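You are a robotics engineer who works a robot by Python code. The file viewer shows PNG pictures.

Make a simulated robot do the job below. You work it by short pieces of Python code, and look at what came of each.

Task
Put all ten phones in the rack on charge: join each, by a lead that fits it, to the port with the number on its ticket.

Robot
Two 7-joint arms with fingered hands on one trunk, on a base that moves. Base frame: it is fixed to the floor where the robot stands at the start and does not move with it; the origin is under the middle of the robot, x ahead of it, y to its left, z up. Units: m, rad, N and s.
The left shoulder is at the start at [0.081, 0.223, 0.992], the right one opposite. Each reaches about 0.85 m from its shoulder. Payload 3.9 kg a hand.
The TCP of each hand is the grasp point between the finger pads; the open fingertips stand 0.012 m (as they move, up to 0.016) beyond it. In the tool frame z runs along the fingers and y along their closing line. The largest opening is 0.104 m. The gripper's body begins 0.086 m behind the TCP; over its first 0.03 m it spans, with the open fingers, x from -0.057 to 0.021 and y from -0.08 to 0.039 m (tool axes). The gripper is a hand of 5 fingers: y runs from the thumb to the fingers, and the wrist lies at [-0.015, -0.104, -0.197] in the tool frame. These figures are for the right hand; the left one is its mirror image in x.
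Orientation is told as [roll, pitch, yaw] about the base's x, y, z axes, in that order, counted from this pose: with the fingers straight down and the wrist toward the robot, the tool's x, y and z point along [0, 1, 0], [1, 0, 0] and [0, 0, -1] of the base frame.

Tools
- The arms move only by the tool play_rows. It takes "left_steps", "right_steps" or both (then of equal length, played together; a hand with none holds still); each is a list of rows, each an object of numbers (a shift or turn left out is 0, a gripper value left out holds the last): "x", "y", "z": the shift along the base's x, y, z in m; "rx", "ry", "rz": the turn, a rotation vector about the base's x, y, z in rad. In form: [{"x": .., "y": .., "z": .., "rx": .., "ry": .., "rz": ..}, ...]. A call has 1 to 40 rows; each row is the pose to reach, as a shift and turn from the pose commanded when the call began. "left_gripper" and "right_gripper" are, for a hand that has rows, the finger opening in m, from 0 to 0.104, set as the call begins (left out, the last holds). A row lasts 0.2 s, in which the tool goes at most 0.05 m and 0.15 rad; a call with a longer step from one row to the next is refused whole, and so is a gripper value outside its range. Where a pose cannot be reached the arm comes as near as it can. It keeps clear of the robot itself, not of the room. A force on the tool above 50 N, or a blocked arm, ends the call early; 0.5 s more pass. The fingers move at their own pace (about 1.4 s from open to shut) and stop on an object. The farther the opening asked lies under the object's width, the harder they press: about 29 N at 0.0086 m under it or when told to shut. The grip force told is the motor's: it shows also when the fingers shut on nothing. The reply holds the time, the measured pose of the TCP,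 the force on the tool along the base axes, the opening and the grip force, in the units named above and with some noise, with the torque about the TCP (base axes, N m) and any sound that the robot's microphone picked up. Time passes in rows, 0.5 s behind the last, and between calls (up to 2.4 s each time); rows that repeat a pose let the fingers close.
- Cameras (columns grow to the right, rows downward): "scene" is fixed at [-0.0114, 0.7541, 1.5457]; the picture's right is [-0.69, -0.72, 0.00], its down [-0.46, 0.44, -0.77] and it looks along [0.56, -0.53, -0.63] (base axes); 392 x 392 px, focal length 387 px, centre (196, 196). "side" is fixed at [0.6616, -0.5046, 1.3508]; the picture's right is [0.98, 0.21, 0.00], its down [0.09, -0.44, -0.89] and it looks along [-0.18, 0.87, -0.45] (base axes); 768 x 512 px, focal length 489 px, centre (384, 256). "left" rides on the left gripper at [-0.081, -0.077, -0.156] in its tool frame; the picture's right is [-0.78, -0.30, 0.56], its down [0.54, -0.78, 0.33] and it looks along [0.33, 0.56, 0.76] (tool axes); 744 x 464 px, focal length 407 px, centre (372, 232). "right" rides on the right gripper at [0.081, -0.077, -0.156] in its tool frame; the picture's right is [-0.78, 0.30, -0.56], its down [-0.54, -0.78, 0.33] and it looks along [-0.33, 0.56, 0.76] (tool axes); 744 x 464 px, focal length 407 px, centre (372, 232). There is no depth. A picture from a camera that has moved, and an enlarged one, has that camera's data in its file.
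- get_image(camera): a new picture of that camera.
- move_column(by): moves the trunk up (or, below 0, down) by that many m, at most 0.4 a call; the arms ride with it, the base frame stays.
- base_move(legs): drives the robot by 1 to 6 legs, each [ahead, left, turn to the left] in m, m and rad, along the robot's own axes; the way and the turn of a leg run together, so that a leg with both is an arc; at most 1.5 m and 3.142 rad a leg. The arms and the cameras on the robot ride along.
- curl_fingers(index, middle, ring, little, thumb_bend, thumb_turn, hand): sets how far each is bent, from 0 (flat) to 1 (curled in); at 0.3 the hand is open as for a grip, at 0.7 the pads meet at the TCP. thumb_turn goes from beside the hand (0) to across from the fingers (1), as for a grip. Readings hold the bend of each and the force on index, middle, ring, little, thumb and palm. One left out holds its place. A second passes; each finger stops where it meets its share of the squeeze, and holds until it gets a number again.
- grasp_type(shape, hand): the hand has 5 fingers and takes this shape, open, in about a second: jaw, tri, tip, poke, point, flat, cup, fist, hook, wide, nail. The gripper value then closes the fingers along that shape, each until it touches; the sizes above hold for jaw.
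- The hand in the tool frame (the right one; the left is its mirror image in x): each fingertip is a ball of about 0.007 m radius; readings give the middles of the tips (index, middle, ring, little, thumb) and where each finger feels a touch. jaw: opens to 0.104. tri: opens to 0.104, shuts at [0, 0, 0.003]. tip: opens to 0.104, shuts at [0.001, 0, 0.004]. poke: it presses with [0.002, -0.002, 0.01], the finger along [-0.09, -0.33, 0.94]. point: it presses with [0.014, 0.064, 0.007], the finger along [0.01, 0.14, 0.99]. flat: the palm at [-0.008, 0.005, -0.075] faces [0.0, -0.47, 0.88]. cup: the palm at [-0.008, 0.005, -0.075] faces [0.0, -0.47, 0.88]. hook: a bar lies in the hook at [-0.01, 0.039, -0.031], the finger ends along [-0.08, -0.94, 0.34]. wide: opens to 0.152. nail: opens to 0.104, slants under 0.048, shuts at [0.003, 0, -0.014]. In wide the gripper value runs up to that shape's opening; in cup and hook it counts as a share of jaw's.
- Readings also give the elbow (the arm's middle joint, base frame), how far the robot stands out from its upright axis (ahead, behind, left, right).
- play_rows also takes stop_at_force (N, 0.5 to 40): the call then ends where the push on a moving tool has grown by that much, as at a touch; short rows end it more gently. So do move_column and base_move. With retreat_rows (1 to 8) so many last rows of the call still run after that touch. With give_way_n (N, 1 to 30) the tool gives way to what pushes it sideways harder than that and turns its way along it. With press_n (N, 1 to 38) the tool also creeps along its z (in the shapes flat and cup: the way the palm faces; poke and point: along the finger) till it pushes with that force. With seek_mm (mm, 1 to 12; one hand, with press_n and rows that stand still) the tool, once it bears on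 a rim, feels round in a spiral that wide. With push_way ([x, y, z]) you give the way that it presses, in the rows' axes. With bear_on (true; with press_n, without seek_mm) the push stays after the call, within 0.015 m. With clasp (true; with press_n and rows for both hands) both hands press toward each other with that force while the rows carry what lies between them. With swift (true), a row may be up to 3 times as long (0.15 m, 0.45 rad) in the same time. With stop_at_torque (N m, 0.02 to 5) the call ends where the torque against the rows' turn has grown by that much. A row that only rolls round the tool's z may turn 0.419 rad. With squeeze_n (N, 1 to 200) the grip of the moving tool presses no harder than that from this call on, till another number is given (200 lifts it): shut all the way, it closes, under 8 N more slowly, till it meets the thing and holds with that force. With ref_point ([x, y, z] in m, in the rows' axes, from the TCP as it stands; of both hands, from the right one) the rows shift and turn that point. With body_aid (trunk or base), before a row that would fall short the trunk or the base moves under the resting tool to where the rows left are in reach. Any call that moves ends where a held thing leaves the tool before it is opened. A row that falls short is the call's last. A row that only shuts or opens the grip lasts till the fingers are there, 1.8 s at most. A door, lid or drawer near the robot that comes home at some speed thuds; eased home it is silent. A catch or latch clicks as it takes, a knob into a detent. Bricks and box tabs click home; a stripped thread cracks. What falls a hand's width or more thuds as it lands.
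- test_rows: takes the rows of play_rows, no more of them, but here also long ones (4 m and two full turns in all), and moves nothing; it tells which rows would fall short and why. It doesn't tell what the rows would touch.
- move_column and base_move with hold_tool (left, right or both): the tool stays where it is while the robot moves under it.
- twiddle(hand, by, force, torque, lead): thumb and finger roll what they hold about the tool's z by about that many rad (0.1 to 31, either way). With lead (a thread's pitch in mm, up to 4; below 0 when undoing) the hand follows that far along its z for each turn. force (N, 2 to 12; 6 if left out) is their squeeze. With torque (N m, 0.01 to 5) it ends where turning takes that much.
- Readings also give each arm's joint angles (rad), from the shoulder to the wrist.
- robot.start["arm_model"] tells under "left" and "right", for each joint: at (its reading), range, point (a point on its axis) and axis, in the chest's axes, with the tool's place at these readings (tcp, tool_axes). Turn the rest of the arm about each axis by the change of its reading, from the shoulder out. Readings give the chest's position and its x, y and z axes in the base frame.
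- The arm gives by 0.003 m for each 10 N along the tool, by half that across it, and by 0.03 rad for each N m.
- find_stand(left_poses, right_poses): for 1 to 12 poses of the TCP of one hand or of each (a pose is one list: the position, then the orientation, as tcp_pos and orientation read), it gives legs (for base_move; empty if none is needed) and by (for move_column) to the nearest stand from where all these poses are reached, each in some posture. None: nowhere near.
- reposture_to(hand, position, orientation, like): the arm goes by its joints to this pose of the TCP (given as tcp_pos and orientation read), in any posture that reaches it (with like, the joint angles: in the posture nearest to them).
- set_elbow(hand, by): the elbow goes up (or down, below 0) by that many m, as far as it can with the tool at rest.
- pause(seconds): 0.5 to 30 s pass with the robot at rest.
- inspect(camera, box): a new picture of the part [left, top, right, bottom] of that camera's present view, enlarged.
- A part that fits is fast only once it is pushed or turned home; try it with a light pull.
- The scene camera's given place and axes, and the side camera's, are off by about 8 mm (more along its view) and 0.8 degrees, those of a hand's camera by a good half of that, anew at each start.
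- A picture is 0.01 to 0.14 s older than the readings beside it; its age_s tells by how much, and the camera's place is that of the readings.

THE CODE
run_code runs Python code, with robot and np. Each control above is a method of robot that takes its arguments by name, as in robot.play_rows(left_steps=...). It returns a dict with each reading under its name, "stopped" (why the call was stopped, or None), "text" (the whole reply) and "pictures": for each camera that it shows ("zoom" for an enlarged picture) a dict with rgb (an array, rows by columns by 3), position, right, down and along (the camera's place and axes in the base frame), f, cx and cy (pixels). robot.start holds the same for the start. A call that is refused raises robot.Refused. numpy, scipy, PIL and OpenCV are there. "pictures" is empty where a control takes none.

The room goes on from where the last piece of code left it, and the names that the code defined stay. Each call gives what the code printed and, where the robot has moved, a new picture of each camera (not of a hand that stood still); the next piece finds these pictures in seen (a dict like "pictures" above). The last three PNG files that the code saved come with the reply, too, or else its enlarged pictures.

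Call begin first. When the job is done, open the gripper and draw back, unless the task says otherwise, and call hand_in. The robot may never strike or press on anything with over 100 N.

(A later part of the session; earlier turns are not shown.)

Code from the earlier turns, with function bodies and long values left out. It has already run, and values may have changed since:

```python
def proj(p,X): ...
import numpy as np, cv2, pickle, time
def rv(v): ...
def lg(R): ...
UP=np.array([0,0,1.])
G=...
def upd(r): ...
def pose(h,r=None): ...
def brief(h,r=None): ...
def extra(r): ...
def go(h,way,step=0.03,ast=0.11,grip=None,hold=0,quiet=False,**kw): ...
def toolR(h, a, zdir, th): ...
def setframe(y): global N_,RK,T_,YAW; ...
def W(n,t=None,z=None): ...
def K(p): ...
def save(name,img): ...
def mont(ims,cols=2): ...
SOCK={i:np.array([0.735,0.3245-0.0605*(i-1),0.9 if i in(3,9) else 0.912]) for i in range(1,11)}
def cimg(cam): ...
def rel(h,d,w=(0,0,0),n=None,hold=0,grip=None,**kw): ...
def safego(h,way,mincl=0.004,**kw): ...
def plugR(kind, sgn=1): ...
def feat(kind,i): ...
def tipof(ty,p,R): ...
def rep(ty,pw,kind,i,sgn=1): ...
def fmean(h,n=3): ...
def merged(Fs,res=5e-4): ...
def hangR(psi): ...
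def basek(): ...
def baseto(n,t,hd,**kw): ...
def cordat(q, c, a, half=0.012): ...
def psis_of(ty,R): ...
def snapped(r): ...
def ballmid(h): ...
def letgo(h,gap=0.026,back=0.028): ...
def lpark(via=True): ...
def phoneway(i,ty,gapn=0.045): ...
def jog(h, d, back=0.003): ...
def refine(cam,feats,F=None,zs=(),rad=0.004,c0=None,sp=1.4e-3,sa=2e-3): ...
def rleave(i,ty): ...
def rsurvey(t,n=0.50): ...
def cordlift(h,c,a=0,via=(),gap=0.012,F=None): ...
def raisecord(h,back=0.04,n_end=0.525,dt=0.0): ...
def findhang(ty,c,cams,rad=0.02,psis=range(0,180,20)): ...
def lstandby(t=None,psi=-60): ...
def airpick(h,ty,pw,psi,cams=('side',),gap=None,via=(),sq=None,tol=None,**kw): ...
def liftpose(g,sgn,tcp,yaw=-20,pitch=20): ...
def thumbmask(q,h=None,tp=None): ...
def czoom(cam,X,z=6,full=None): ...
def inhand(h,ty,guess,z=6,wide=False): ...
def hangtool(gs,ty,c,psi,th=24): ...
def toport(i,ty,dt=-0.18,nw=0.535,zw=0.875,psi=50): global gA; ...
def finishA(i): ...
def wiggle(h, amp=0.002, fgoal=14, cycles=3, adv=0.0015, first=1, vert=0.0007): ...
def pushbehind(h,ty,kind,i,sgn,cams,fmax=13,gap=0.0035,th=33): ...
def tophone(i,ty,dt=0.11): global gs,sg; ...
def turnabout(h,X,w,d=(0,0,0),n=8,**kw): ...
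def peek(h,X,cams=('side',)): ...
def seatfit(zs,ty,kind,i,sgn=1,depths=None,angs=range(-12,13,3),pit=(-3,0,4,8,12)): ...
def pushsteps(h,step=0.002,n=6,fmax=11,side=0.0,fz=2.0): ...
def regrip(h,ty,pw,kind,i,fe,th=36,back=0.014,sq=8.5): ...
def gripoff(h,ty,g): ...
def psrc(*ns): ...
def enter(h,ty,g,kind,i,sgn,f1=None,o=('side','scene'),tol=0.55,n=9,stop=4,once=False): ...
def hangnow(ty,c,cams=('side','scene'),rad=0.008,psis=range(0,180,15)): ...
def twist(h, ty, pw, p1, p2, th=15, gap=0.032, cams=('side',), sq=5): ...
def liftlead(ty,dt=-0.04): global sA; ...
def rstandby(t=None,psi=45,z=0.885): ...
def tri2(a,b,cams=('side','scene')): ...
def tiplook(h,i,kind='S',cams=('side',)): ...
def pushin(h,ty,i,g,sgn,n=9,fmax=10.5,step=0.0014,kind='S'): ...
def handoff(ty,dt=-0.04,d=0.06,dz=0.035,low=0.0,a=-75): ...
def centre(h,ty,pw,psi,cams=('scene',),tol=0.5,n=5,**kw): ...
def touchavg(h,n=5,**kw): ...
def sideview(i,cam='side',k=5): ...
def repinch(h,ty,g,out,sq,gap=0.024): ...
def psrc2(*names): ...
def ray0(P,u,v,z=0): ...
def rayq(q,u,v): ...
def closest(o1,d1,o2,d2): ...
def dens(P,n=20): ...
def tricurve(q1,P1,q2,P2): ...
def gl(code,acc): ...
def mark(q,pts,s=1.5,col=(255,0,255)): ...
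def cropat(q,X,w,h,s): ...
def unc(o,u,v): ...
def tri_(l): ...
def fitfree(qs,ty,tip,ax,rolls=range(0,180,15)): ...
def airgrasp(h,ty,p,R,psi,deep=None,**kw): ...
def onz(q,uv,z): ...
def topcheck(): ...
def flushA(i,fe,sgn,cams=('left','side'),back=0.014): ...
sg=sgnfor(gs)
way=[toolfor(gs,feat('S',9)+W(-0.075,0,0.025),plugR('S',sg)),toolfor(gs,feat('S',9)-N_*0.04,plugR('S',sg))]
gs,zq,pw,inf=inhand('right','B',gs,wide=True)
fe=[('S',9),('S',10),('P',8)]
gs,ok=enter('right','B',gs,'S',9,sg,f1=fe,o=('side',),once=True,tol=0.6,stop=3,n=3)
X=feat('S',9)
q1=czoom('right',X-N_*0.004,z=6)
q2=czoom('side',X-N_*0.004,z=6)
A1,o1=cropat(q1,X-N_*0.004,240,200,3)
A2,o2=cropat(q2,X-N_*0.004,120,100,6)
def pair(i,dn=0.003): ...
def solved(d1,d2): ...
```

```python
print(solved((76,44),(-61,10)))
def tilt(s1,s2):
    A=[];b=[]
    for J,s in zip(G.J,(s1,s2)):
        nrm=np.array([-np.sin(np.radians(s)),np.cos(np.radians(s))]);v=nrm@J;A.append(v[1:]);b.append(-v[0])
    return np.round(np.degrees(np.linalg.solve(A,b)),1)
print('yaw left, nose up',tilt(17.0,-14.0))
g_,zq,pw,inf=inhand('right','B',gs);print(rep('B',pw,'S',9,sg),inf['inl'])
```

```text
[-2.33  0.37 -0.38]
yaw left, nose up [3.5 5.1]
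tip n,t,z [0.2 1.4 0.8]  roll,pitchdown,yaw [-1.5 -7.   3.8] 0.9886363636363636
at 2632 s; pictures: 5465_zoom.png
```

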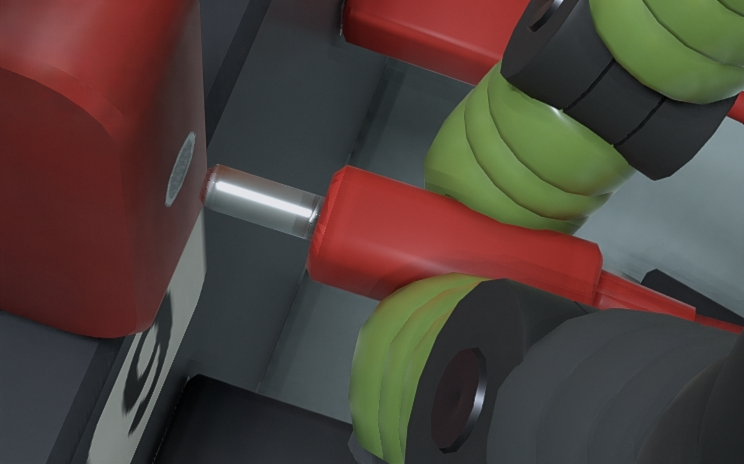

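```python
gs=g_
def abouttip(h,ty,g,d,yaw,noseup,n=3):
    pt,Rt=pose(h);v=Rt@tipof(ty,*g);w=UP*np.radians(yaw)-T_*np.radians(noseup);return rel(h,d+v-rv(w)@v,w,n=n,hold=2)
abouttip('right','B',gs,W(0.0003,-0.00037,0.00038),-3.3,-5.2)
save('a.png',pair(9));g_,zq,pw,inf=inhand('right','B',gs);print(rep('B',pw,'S',9,sg),inf['inl'],gripoff('right','B',g_))
```

```text
tip n,t,z [-1.7  0.8  1.9]  roll,pitchdown,yaw [-1.5 -1.6  0.2] 0.9340659340659341 pinch 14.9 mm behind the front, plug 0.4 mm outward, theta 24, yaw -3
at 2633 s; pictures: scene, right, side, a.png
```

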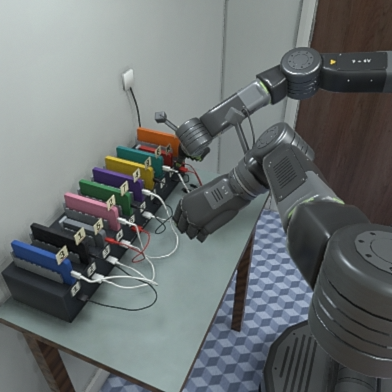

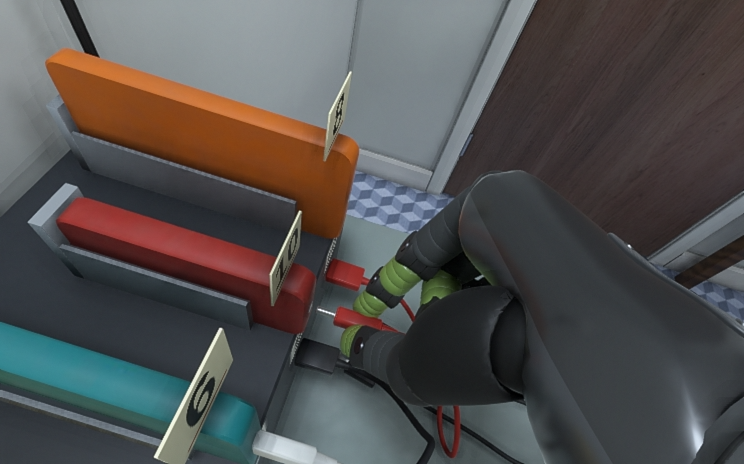

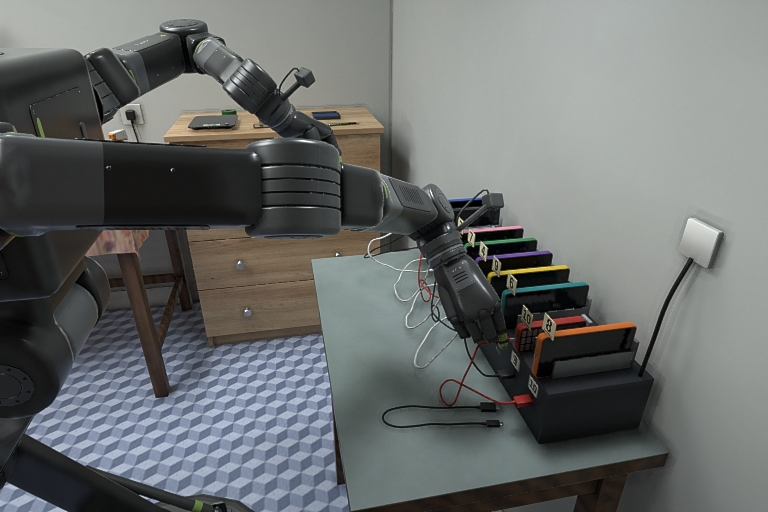

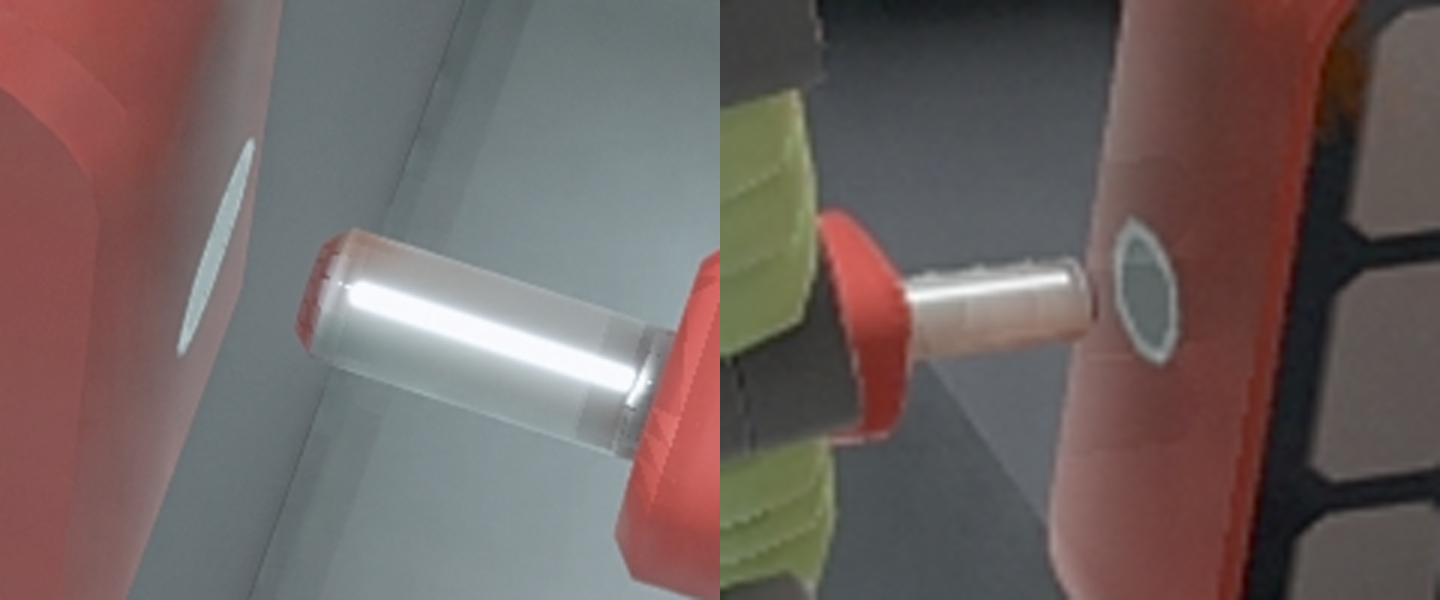

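```python
gs=g_;print(solved((96,41),(-59,6)),tilt(18.3,-6.5))
r=rel('right',W(0.0075,-0.0001,0.0001),n=10,hold=1,stop_at_force=3.5,squeeze_n=6.5);print(np.round(fmean('right'),1),G.r['right_finger forces'][::4],extra(r))
save('a.png',pair(9,0.005));g_,zq,pw,inf=inhand('right','B',gs);print(rep('B',pw,'S',9,sg),inf['inl'],gripoff('right','B',g_))
```

```text
[-2.68  0.23 -0.1 ] [-1.  -0.1]
  ! ["stopped in row 11 (right hand): the force on the tool changed by as much as was asked; the commanded pose now lies on the row's line, as far along as the tool got"]
[-2.5 -0.6 -0.2] [8.0, 7.5] ["stopped in row 11 (right hand): the force on the tool changed by as much as was asked; the commanded pose now lies on the row's line, as far along as the tool got"]
tip n,t,z [ 4.  -0.5  1.3]  roll,pitchdown,yaw [ 1.1  3.3 -1.6] 0.9130434782608695 pinch 14.5 mm behind the front, plug 0.2 mm outward, theta 29, yaw -1
at 2637 s; pictures: scene, right, side, a.png
```

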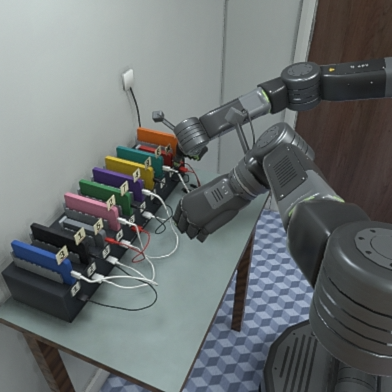

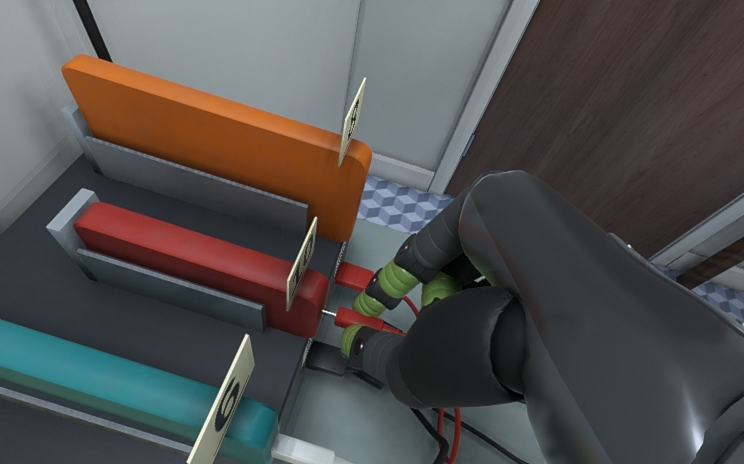

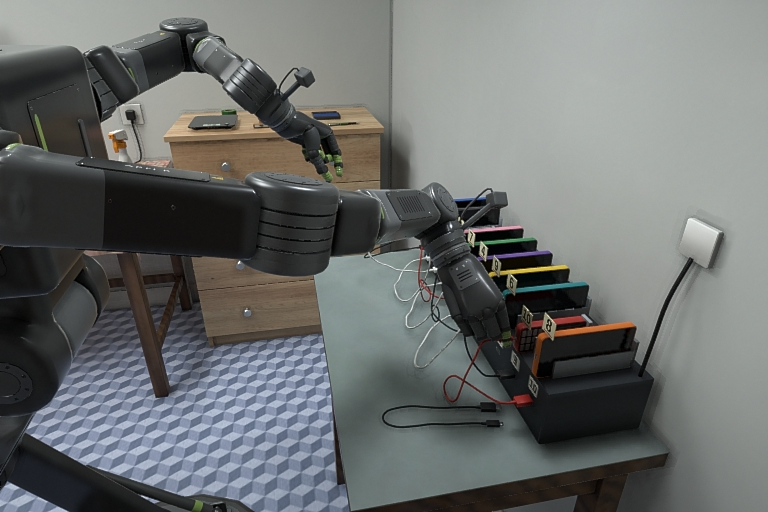

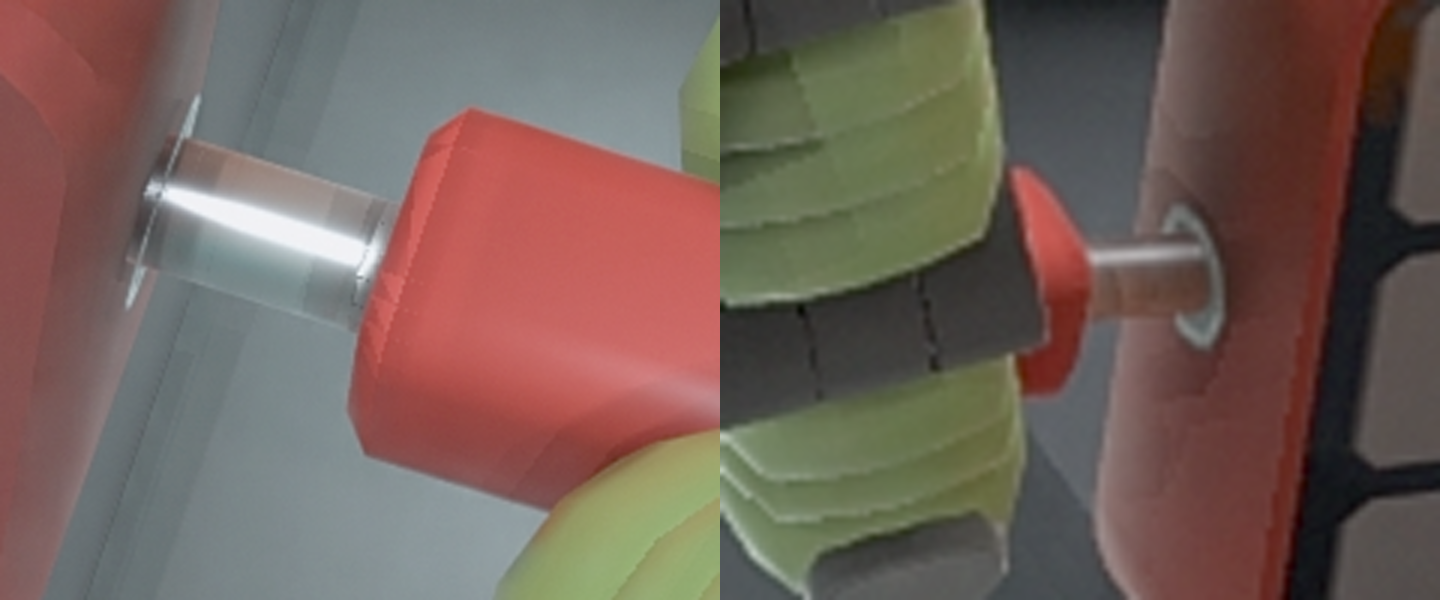

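```python
gs=g_;ims=[];ok=False
for k in range(5):
    w=np.degrees(K(lg(pw[1]@plugR('S',sg).T)))
    r=rel('right',W(0.002,float(np.clip(w[2]*2e-4,-6e-4,6e-4)),float(np.clip(-w[1]*2.8e-4,-1.1e-3,1.1e-3))),n=3,hold=2,squeeze_n=7.5);F=K(np.array(r['right_mean force']));print(np.round(F,1),r['right_finger forces'][::4],extra(r));ok=snapped(r)
    gs,zq,pw,inf=inhand('right','B',gs);print('   ',gripoff('right','B',gs),rep('B',pw,'S',9,sg),round(inf['inl'],2));ims.append(cv2.resize(pair(9,0.005),(720,300)))
    w=np.degrees(K(lg(pw[1]@plugR('S',sg).T)))
    if ok or F[0]<-9 or abs(w[1])>8 or abs(w[2])>8 or abs(F[2])>2.5:break
save('a.png',mont(ims,2));print(ok)
```

```text
[-5.4 -0.7 -0.4] [8.9, 8.4] []
    pinch 13.9 mm behind the front, plug 0.3 mm outward, theta 27, yaw -4 tip n,t,z [6.2 0.2 0.5]  roll,pitchdown,yaw [-0.1  1.6  1. ] 0.94
[-6.6 -0.5 -0.7] [8.9, 8.5] []
    pinch 13.4 mm behind the front, plug 0.4 mm outward, theta 30, yaw -4 tip n,t,z [ 6.2 -0.5 -0.8]  roll,pitchdown,yaw [0.6 5.2 0.6] 0.9
[-7.4 -0.5  0.2] [8.9, 8.4] []
    pinch 12.9 mm behind the front, plug 0.5 mm outward, theta 26, yaw -5 tip n,t,z [ 6.9 -0.9  1.2]  roll,pitchdown,yaw [-0.3  1.6  1.8] 0.93
  ! ['heard: snap']
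[-5.7 -0.6  0.8] [9.3, 8.5] ['heard: snap']
    pinch 13.5 mm behind the front, plug 0.8 mm outward, theta 24, yaw -2 tip n,t,z [11.8 -0.6  0.8]  roll,pitchdown,yaw [ 1.3 -1.3 -0.6] 1.0
True
at 2641 s; pictures: scene, right, side, a.png
```

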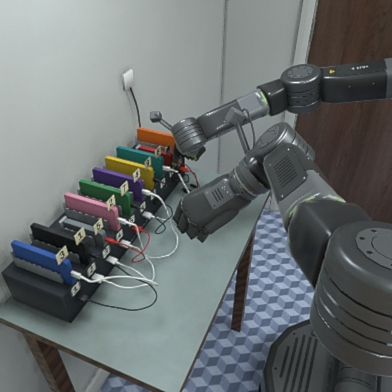

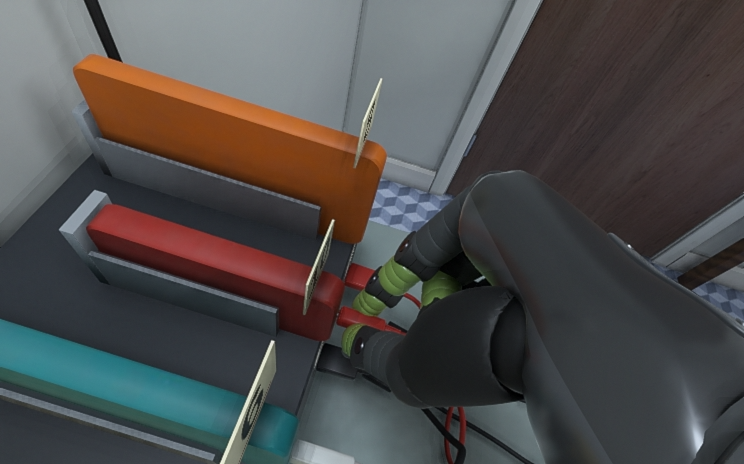

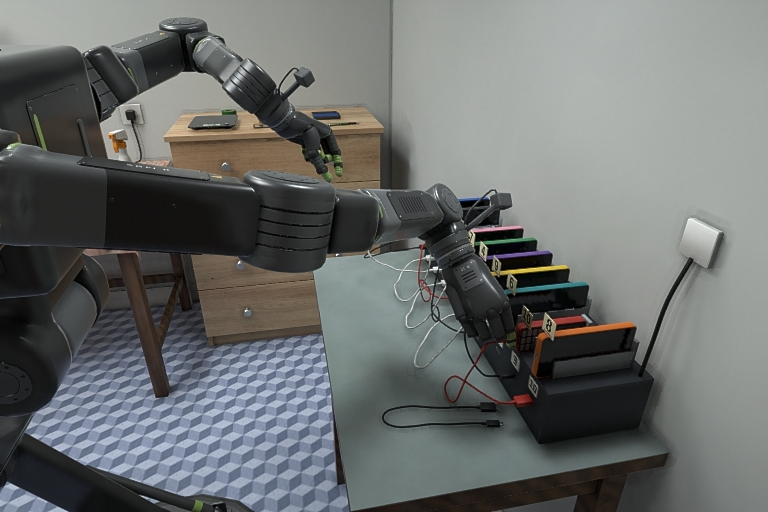

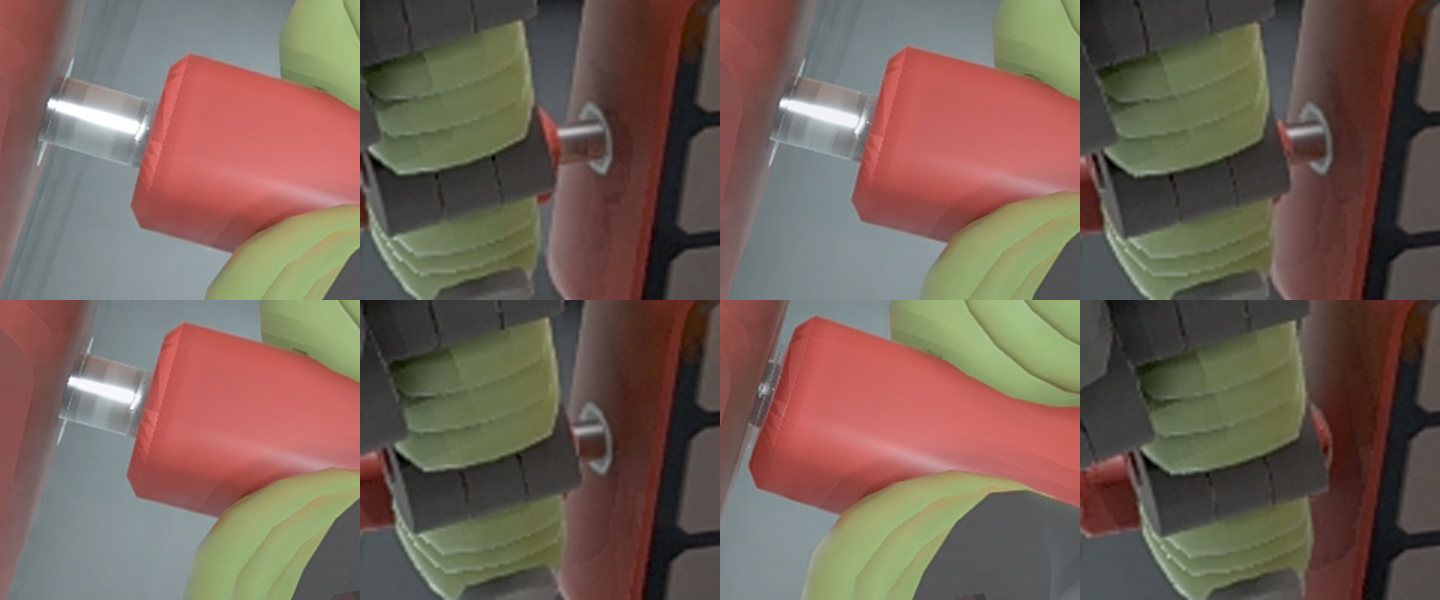

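```python
r=rel('right',W(0.0015,0,0),n=3,hold=2);print(np.round(K(np.array(r['right_mean force'])),1))
pw=rleave(9,'B');print(brief('right'))
```

```text
[-6.3 -0.6  0.6]
seated? tip n,t,z [10.   0.6  0. ]  roll,pitchdown,yaw [ 1.4 -1.2 -1.6] of 9.5 inl 0.90 score 14.3
right p=[0.696  0.1205 0.9484] o=[ 0.444 -0.032 -1.214] F=[0.5, 0.7, 0.7] gap=0.0269 grip=0.0 ff=[0.1, 0.0, 0.0, 0.1, 0.0, 0.1] q=[1.435, 0.075, -1.712, 1.037, -2.302, 1.777, -0.4] stop=None
at 2649 s; pictures: scene, right, side, a.png
```

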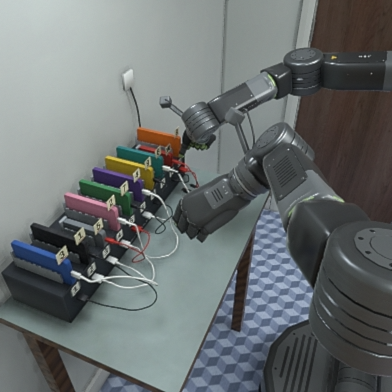

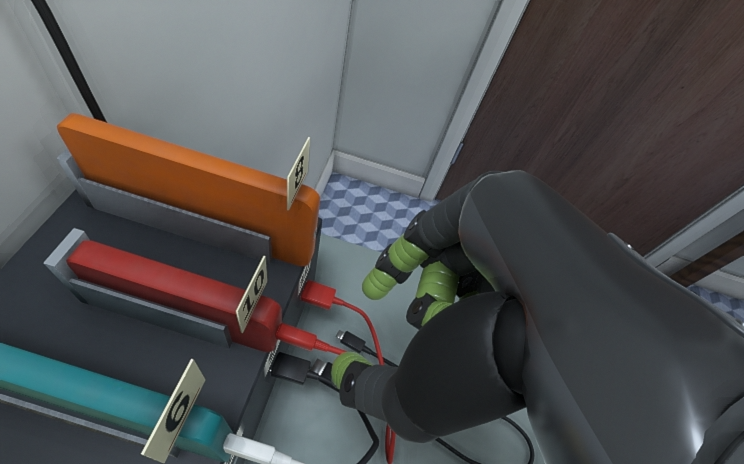

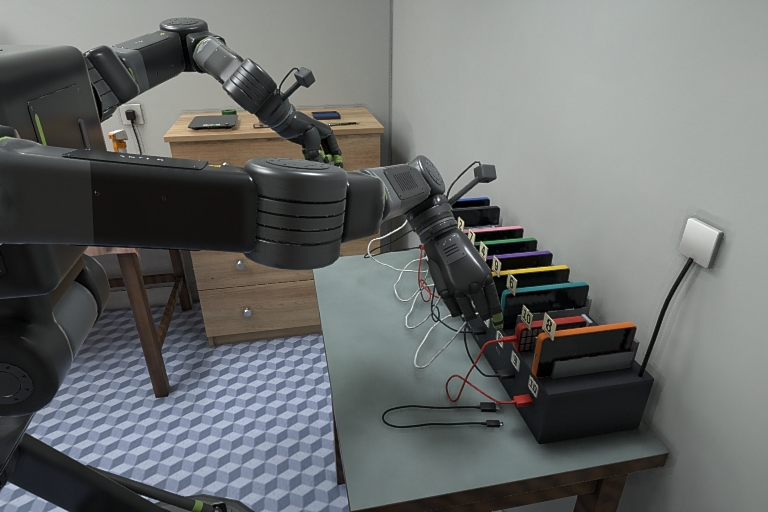

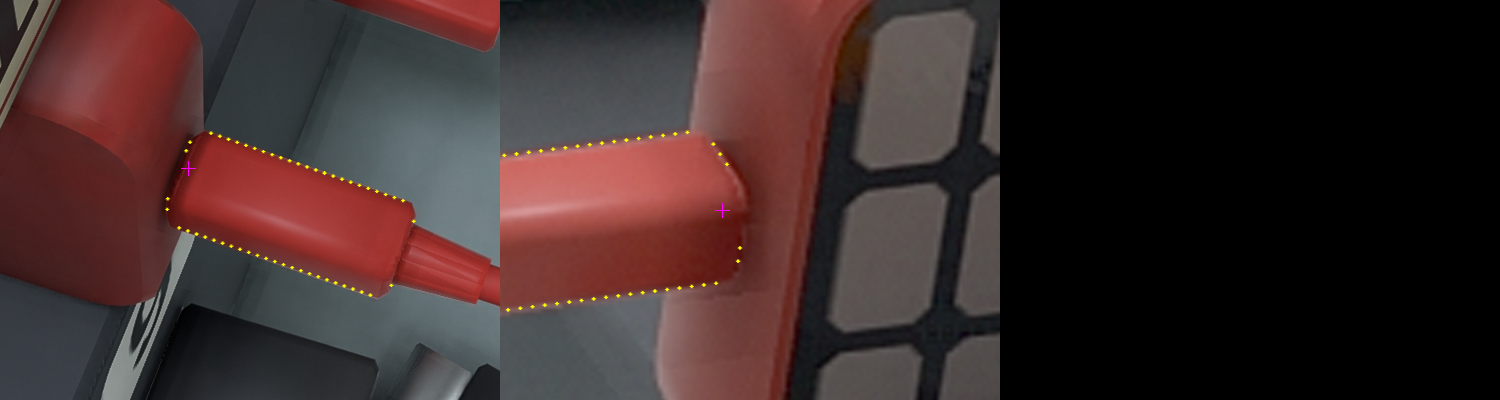

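```python
G.clip=None
rsurvey(-0.21,0.45)
qr=cimg('right');F_=merged([qr]);save('a.png',F_)
for n_,t_ in ((0.555,-0.151),(0.565,-0.153),(0.575,-0.155),(0.545,-0.151)):
    C,s=cordat(qr,(n_,t_),-5);print(np.round(K(C),4),round(s))
a=robot.inspect(camera='side',box=[360,300,560,440])['pictures']['zoom']['rgb'];save('b.png',cv2.resize(a,None,fx=1.5,fy=1.5,interpolation=cv2.INTER_CUBIC))
print(basek())
```

```text
[ 0.555  -0.1513  0.7807] 113
[ 0.5651 -0.1513  0.7807] 115
[ 0.5752 -0.1525  0.7807] 117
[ 0.5449 -0.1521  0.7807] 113
[ 0.0747 -0.0539  0.1456]
at 2652 s; pictures: scene, right, side, a.png, b.png
```

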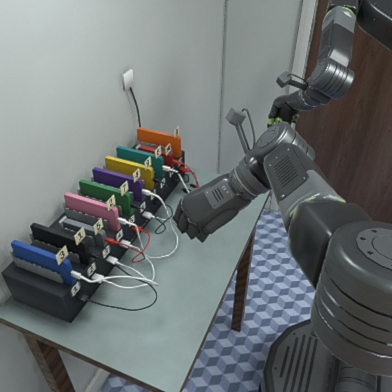

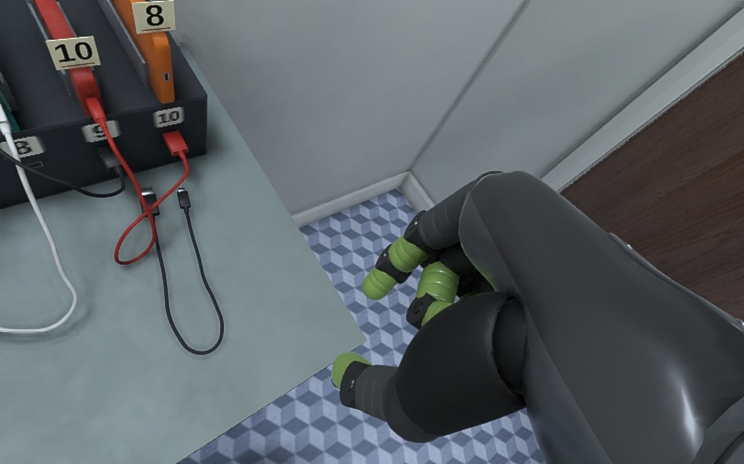

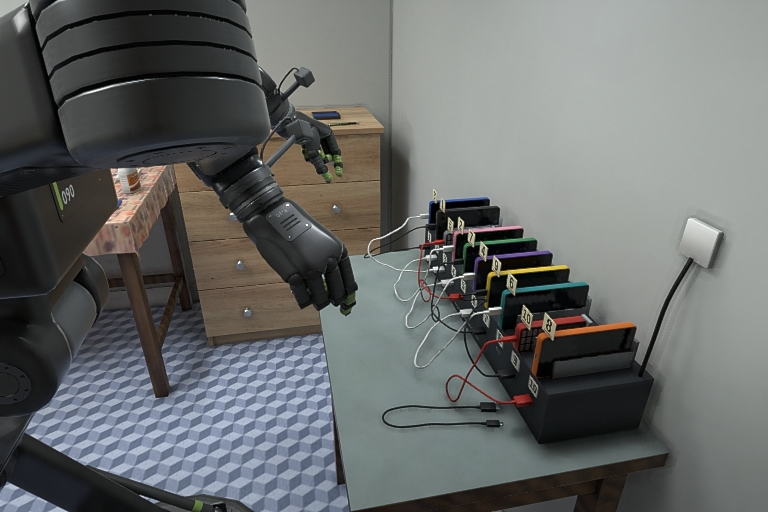

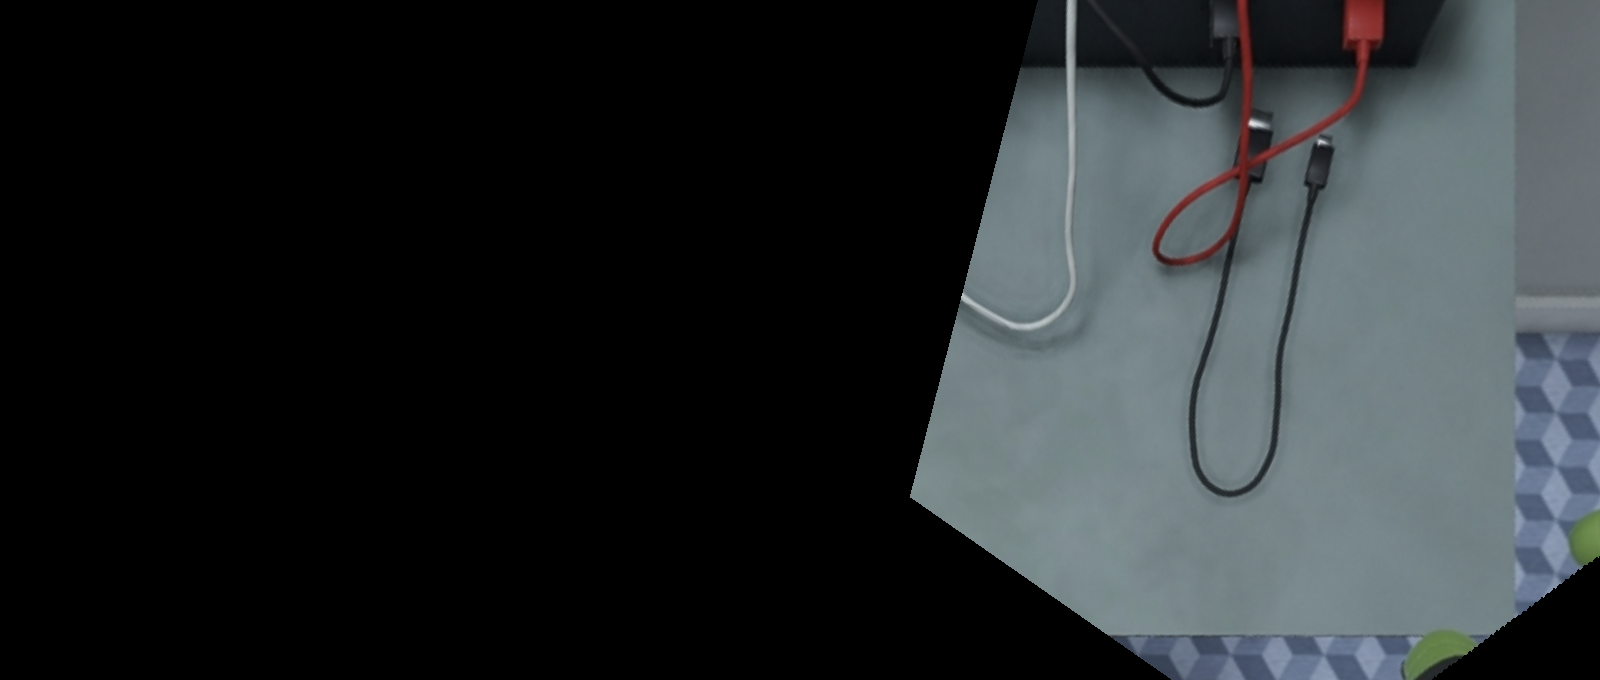

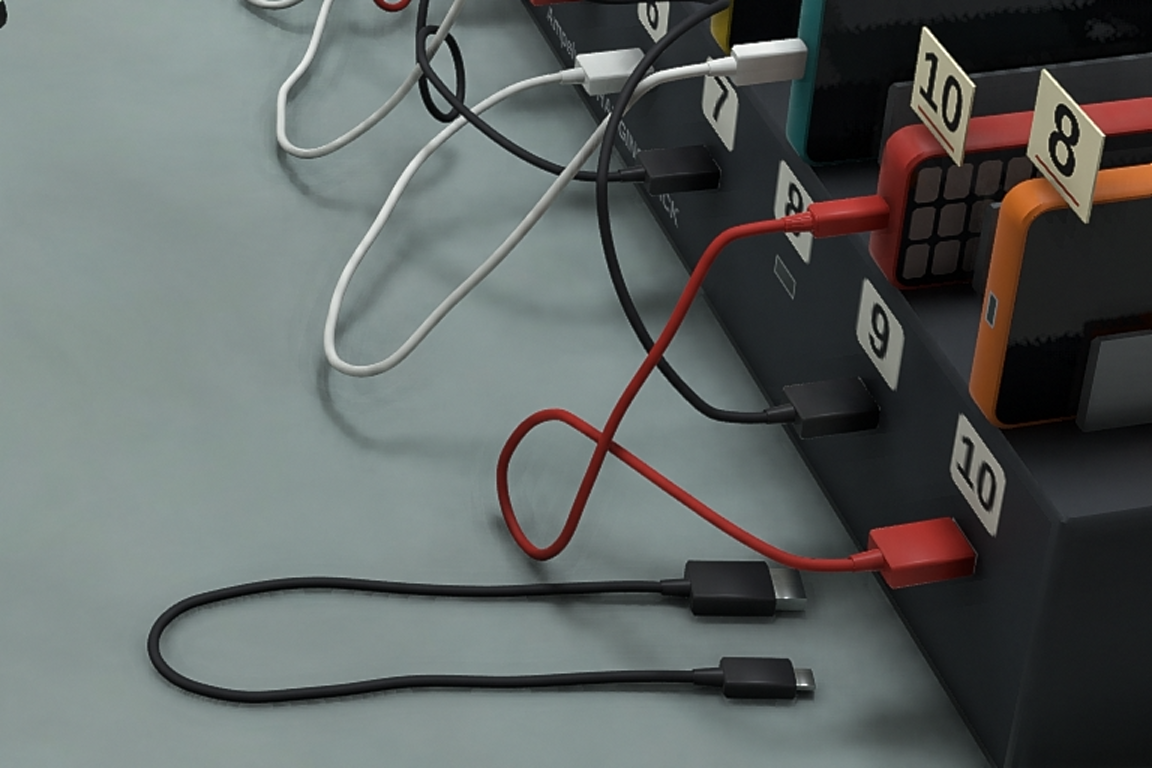

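```python
ok=cordlift('right',(0.570,-0.1518),-5,gap=0.012);print(ok)
pr_,Rr_=pose('right');k_=K(pr_)
r=go('right',[(W(k_[0]-0.07,k_[1]-0.008,k_[2]),Rr_)],step=0.008,hold=2)
```

```text
cord [ 0.5697 -0.1547  0.7807] 63
off [0.3 1.7 1.3] [2.8, 0.0, 0.0, 0.0, 0.0, 0.0] [[0.0061, 0.0156, -0.007], None, None, None, None]
lift 0.0 [0.1, 0.0] None
True
at 2668 s; pictures: scene, right, side, a.png
```

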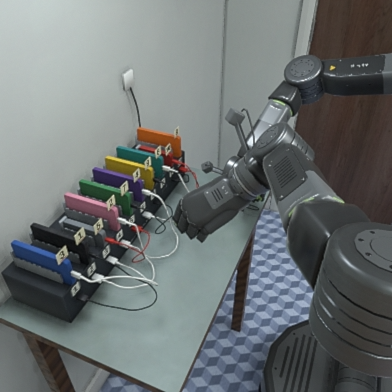

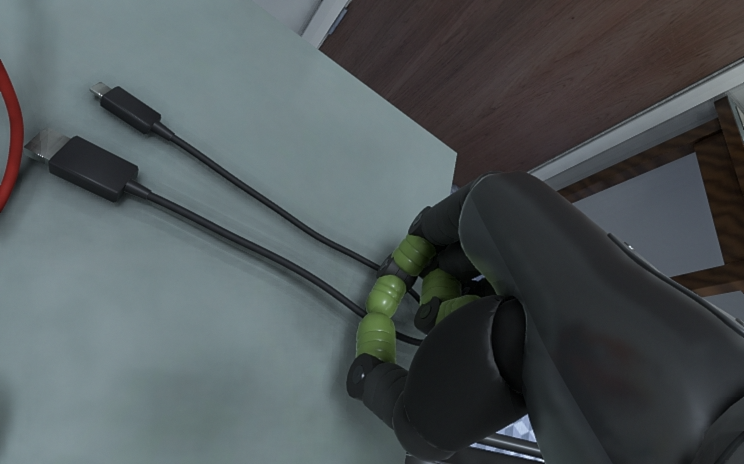

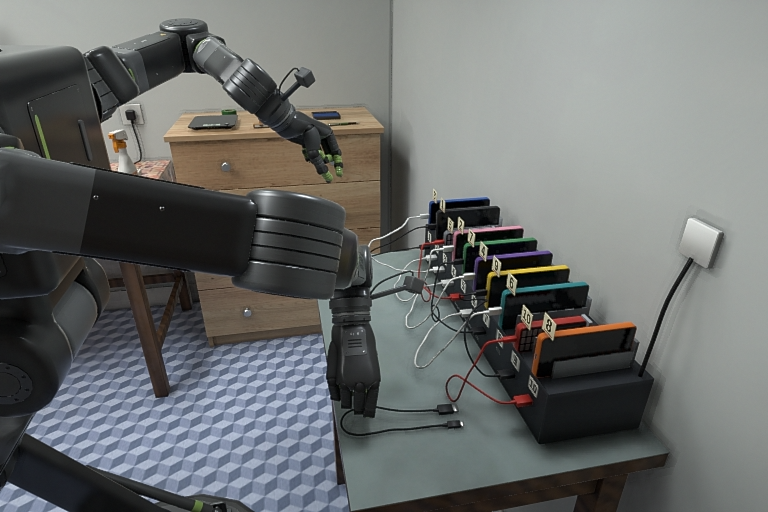

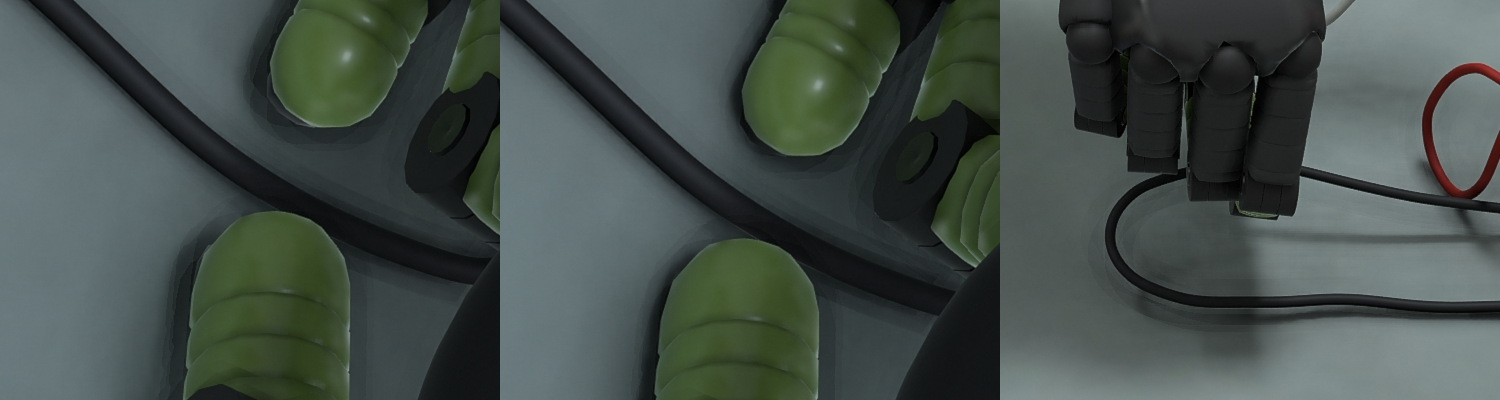

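```python
r=raisecord('right',back=0.0,n_end=0.49);rel('right',UP*0.035,n=4,hold=1)
bt=basek()[1];r=go('right',[(W(0.50,bt-0.04,1.04),toolR('right',hangR(35),-UP,0))],step=0.008,ast=0.05,hold=1)
baseto(0.075,0.06,0);bt=basek()[1]
lstandby()
r=go('right',[(W(0.525,bt-0.01,1.02),pose('right')[1])],step=0.006,hold=2);upd(robot.pause(seconds=3))
G.im=[];G.clip=None;pw,inf=findhang('A',pose('right')[0]+hangR(35)*0.032-UP*0.10,['side','scene']);print(np.round(psis_of('A',pw[1])))
```

```text
base [ 0.076  0.058 -0.427] None []
centre [0.5547 0.0672 0.9083] axis [ 0.08  0.06 -1.  ] psi 35 inl 0.83 score 13.5 [[-0.2, 0.1], [-0.2, -0.1]] from guess [ 0.004  0.001 -0.011]
[-55.]
at 2693 s; pictures: scene, right, left, side, a.png
```

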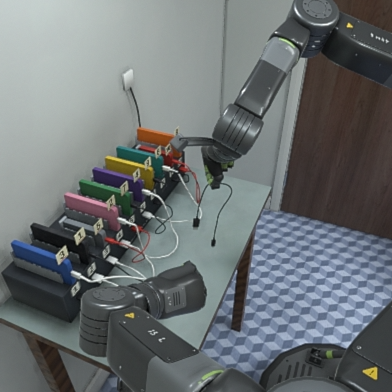

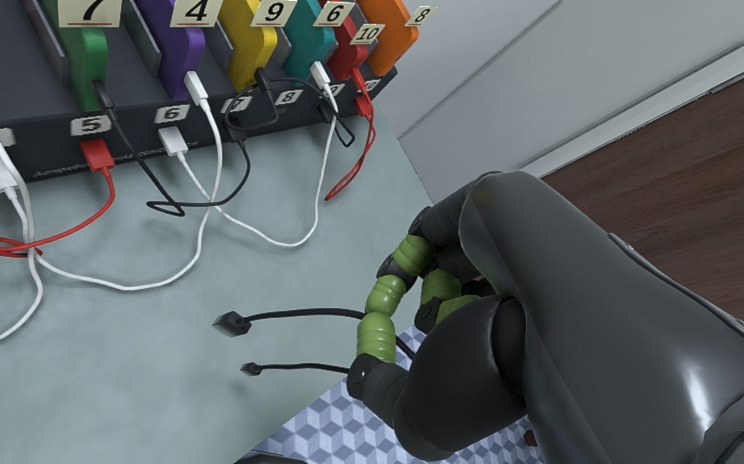

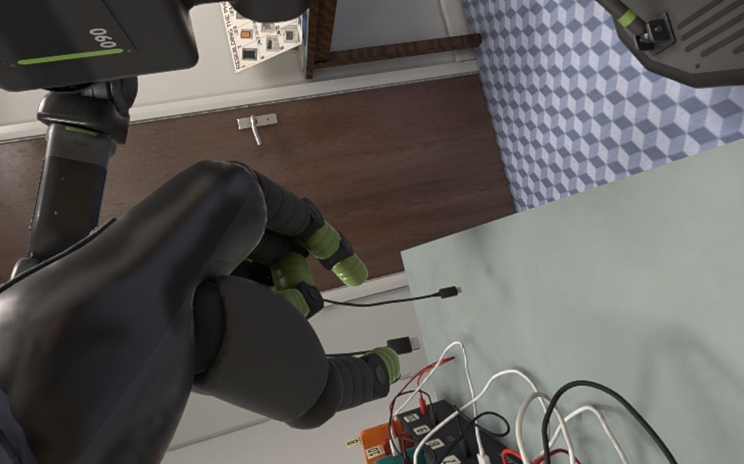

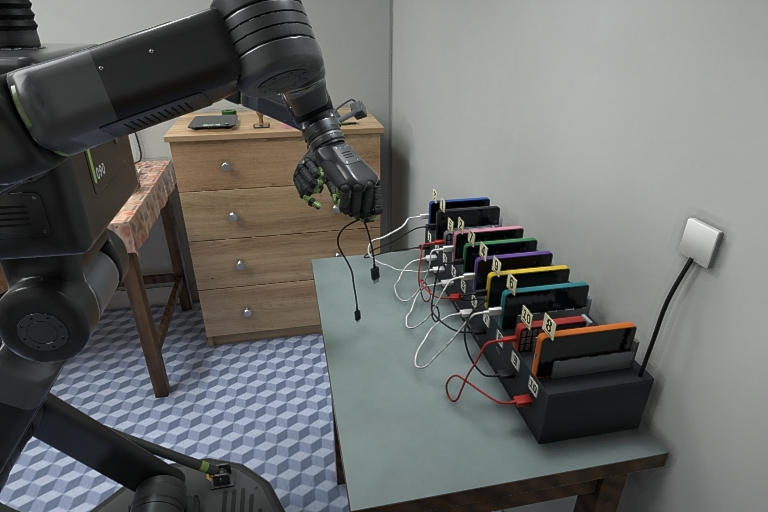

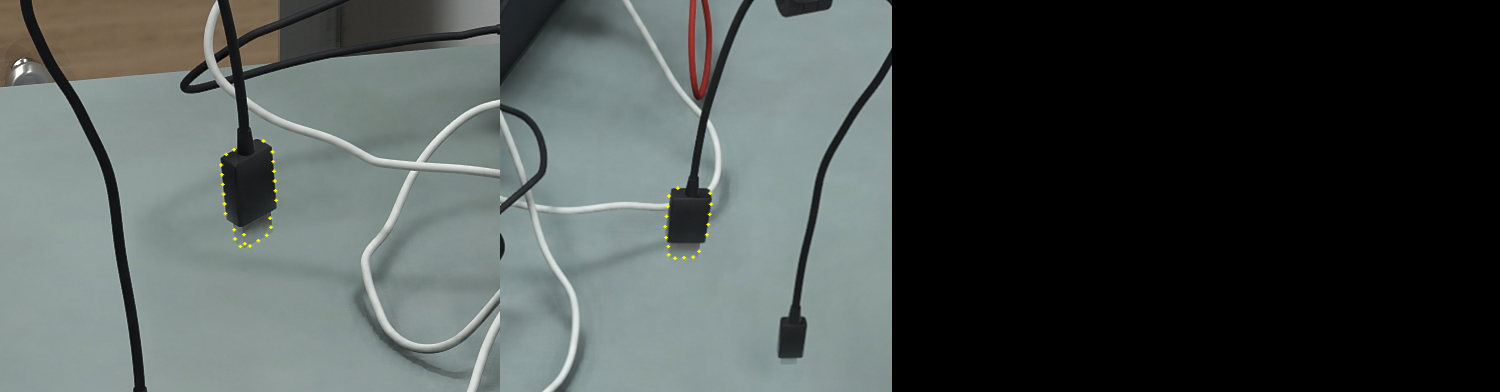

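```python
psi=psis_of('A',pw[1])[0];G.im=[];G.c1=np.zeros(6)
g_=airpick('left','A',pw,psi,th=37,back=0.0145,deep=-0.0005)
if g_ is not None:gA=g_;print(gripoff('left','A',gA))
```

```text
centre [0.5543 0.0676 0.908 ] axis [ 0.08  0.07 -0.99] psi 29 inl 0.98 md 0.0 D [0.4 0.  0.2] to go [37.8 -5.  -1.7] turn 5.5
  centre [0.554  0.0676 0.9081] axis [ 0.08  0.09 -0.99] psi 28 inl 0.61 md -1.8 D [0.3 0.3 0.7] to go [12.1 -1.5 -0.6] turn 1.9
  centre [0.554  0.0655 0.9071] axis [ 0.08  0.13 -0.99] psi 28 inl 0.56 md -0.4 D [0.3 0.5 1.1] to go [1.3 1.  0.1] turn 2.2
  centre [0.5539 0.0667 0.9074] axis [ 0.08  0.11 -0.99] psi 29 inl 0.59 md 0.4 D [0.6 0.1 0.5] to go [-0.   0.  -0.3] turn 1.5
gap 0.0097 [5.8, 5.6] [[-0.0013, 0.0073, 0.0047], None, None, None, [-0.0005, -0.0082, 0.0038]]
gap 0.0088 [12.1, 0.1, 0.0, 0.0, 12.2, 0.1] [[0.0003, 0.0134, 0.0047], [-0.0002, -0.0131, 0.0029]] [[-0.0021, 0.0086, 0.0046], None, None, None, [0.0004, -0.008, 0.0029]]
c(tool) [-2.1  1.3  4.7] axis [-0.793 -0.014  0.609] y [-0.004 -1.    -0.029] inl 0.74
pinch 14.3 mm behind the front, plug -0.4 mm outward, theta 37, yaw -1
at 2703 s; pictures: scene, left, side, a.png
```

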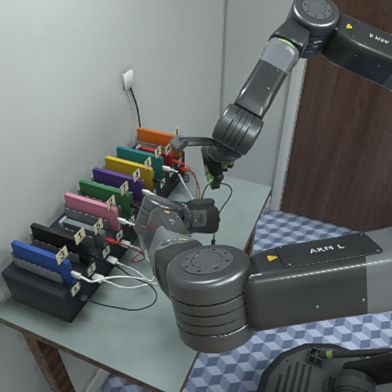

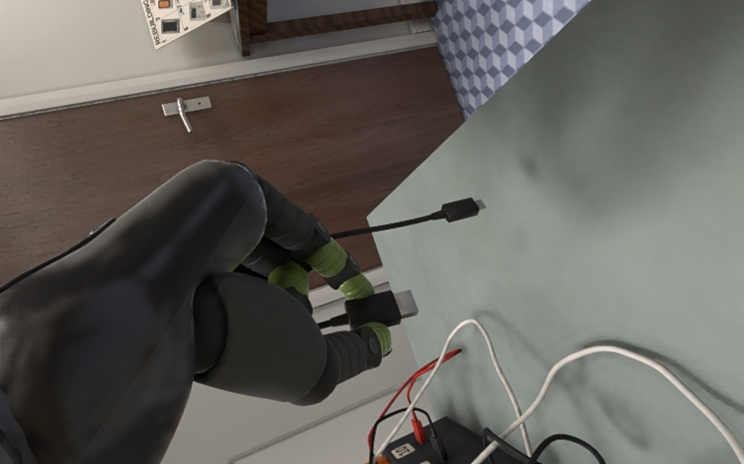

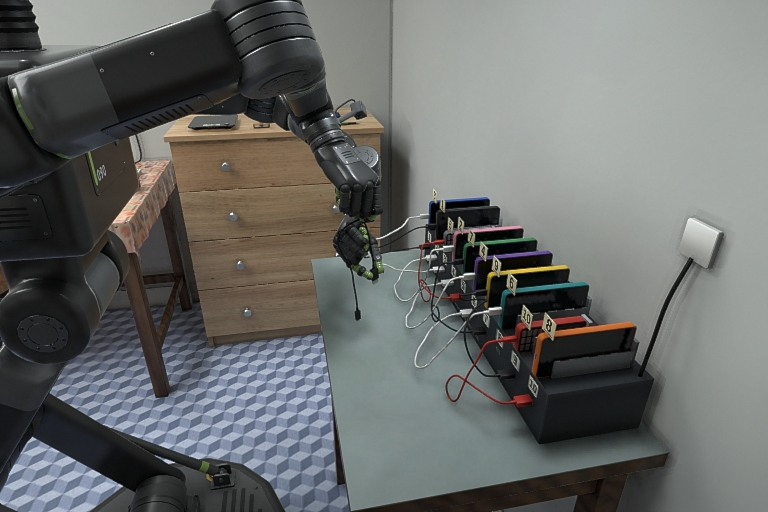

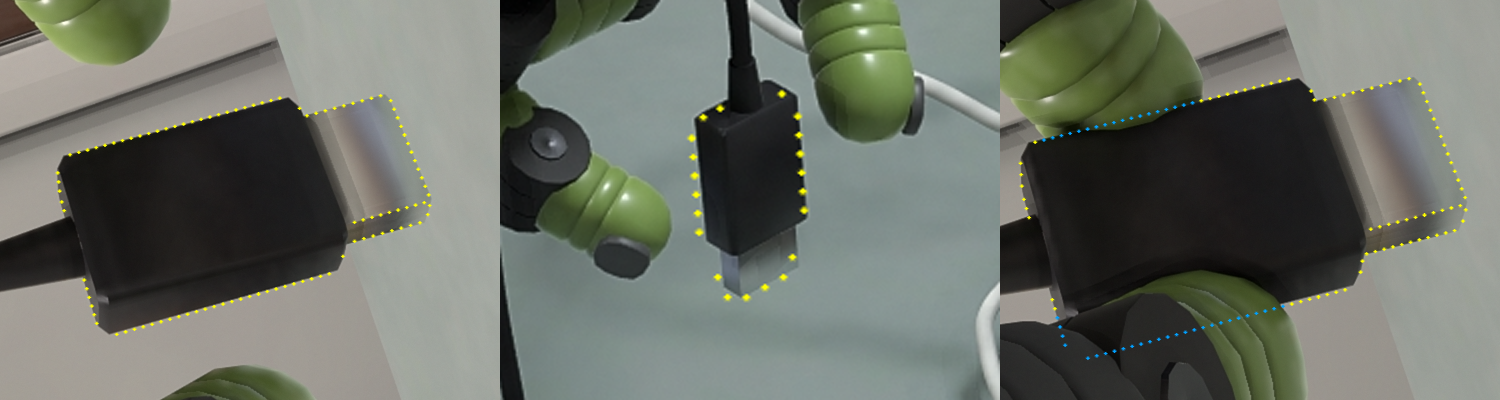

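```python
G.im=[];pw=handoff('M',d=0.055,dz=0.03,low=0.02);print(brief('left'));print(gripoff('left','A',inhand('left','A',gA)[0]));print(np.round(psis_of('M',pw[1])))
```

```text
left p=[0.5236 0.2458 1.2143] o=[-1.007 -0.017  1.643] F=[-0.07, 0.12, -0.13] gap=0.0087 grip=11.9 ff=[12.2, 0.0, 0.0, 0.0, 12.1, 0.0] q=[2.29, -0.023, -1.974, 1.791, -1.925, 1.648, 0.182] stop=None
centre [0.5548 0.0678 0.8965] axis [-0.01 -0.01 -1.  ] psi 55 inl 1.00 score 14.8 [[-0.0, -0.0], [0.0, 0.0]] from guess [-0.     0.004  0.007]
left p=[0.5236 0.2458 1.2143] o=[-1.007 -0.017  1.643] F=[-0.07, 0.12, -0.13] gap=0.0087 grip=11.9 ff=[12.2, 0.0, 0.0, 0.0, 12.1, 0.0] q=[2.29, -0.023, -1.974, 1.791, -1.925, 1.648, 0.182] stop=None
pinch 14.3 mm behind the front, plug -0.8 mm outward, theta 36, yaw -1
[55.]
at 2733 s; pictures: scene, right, left, side, a.png
```

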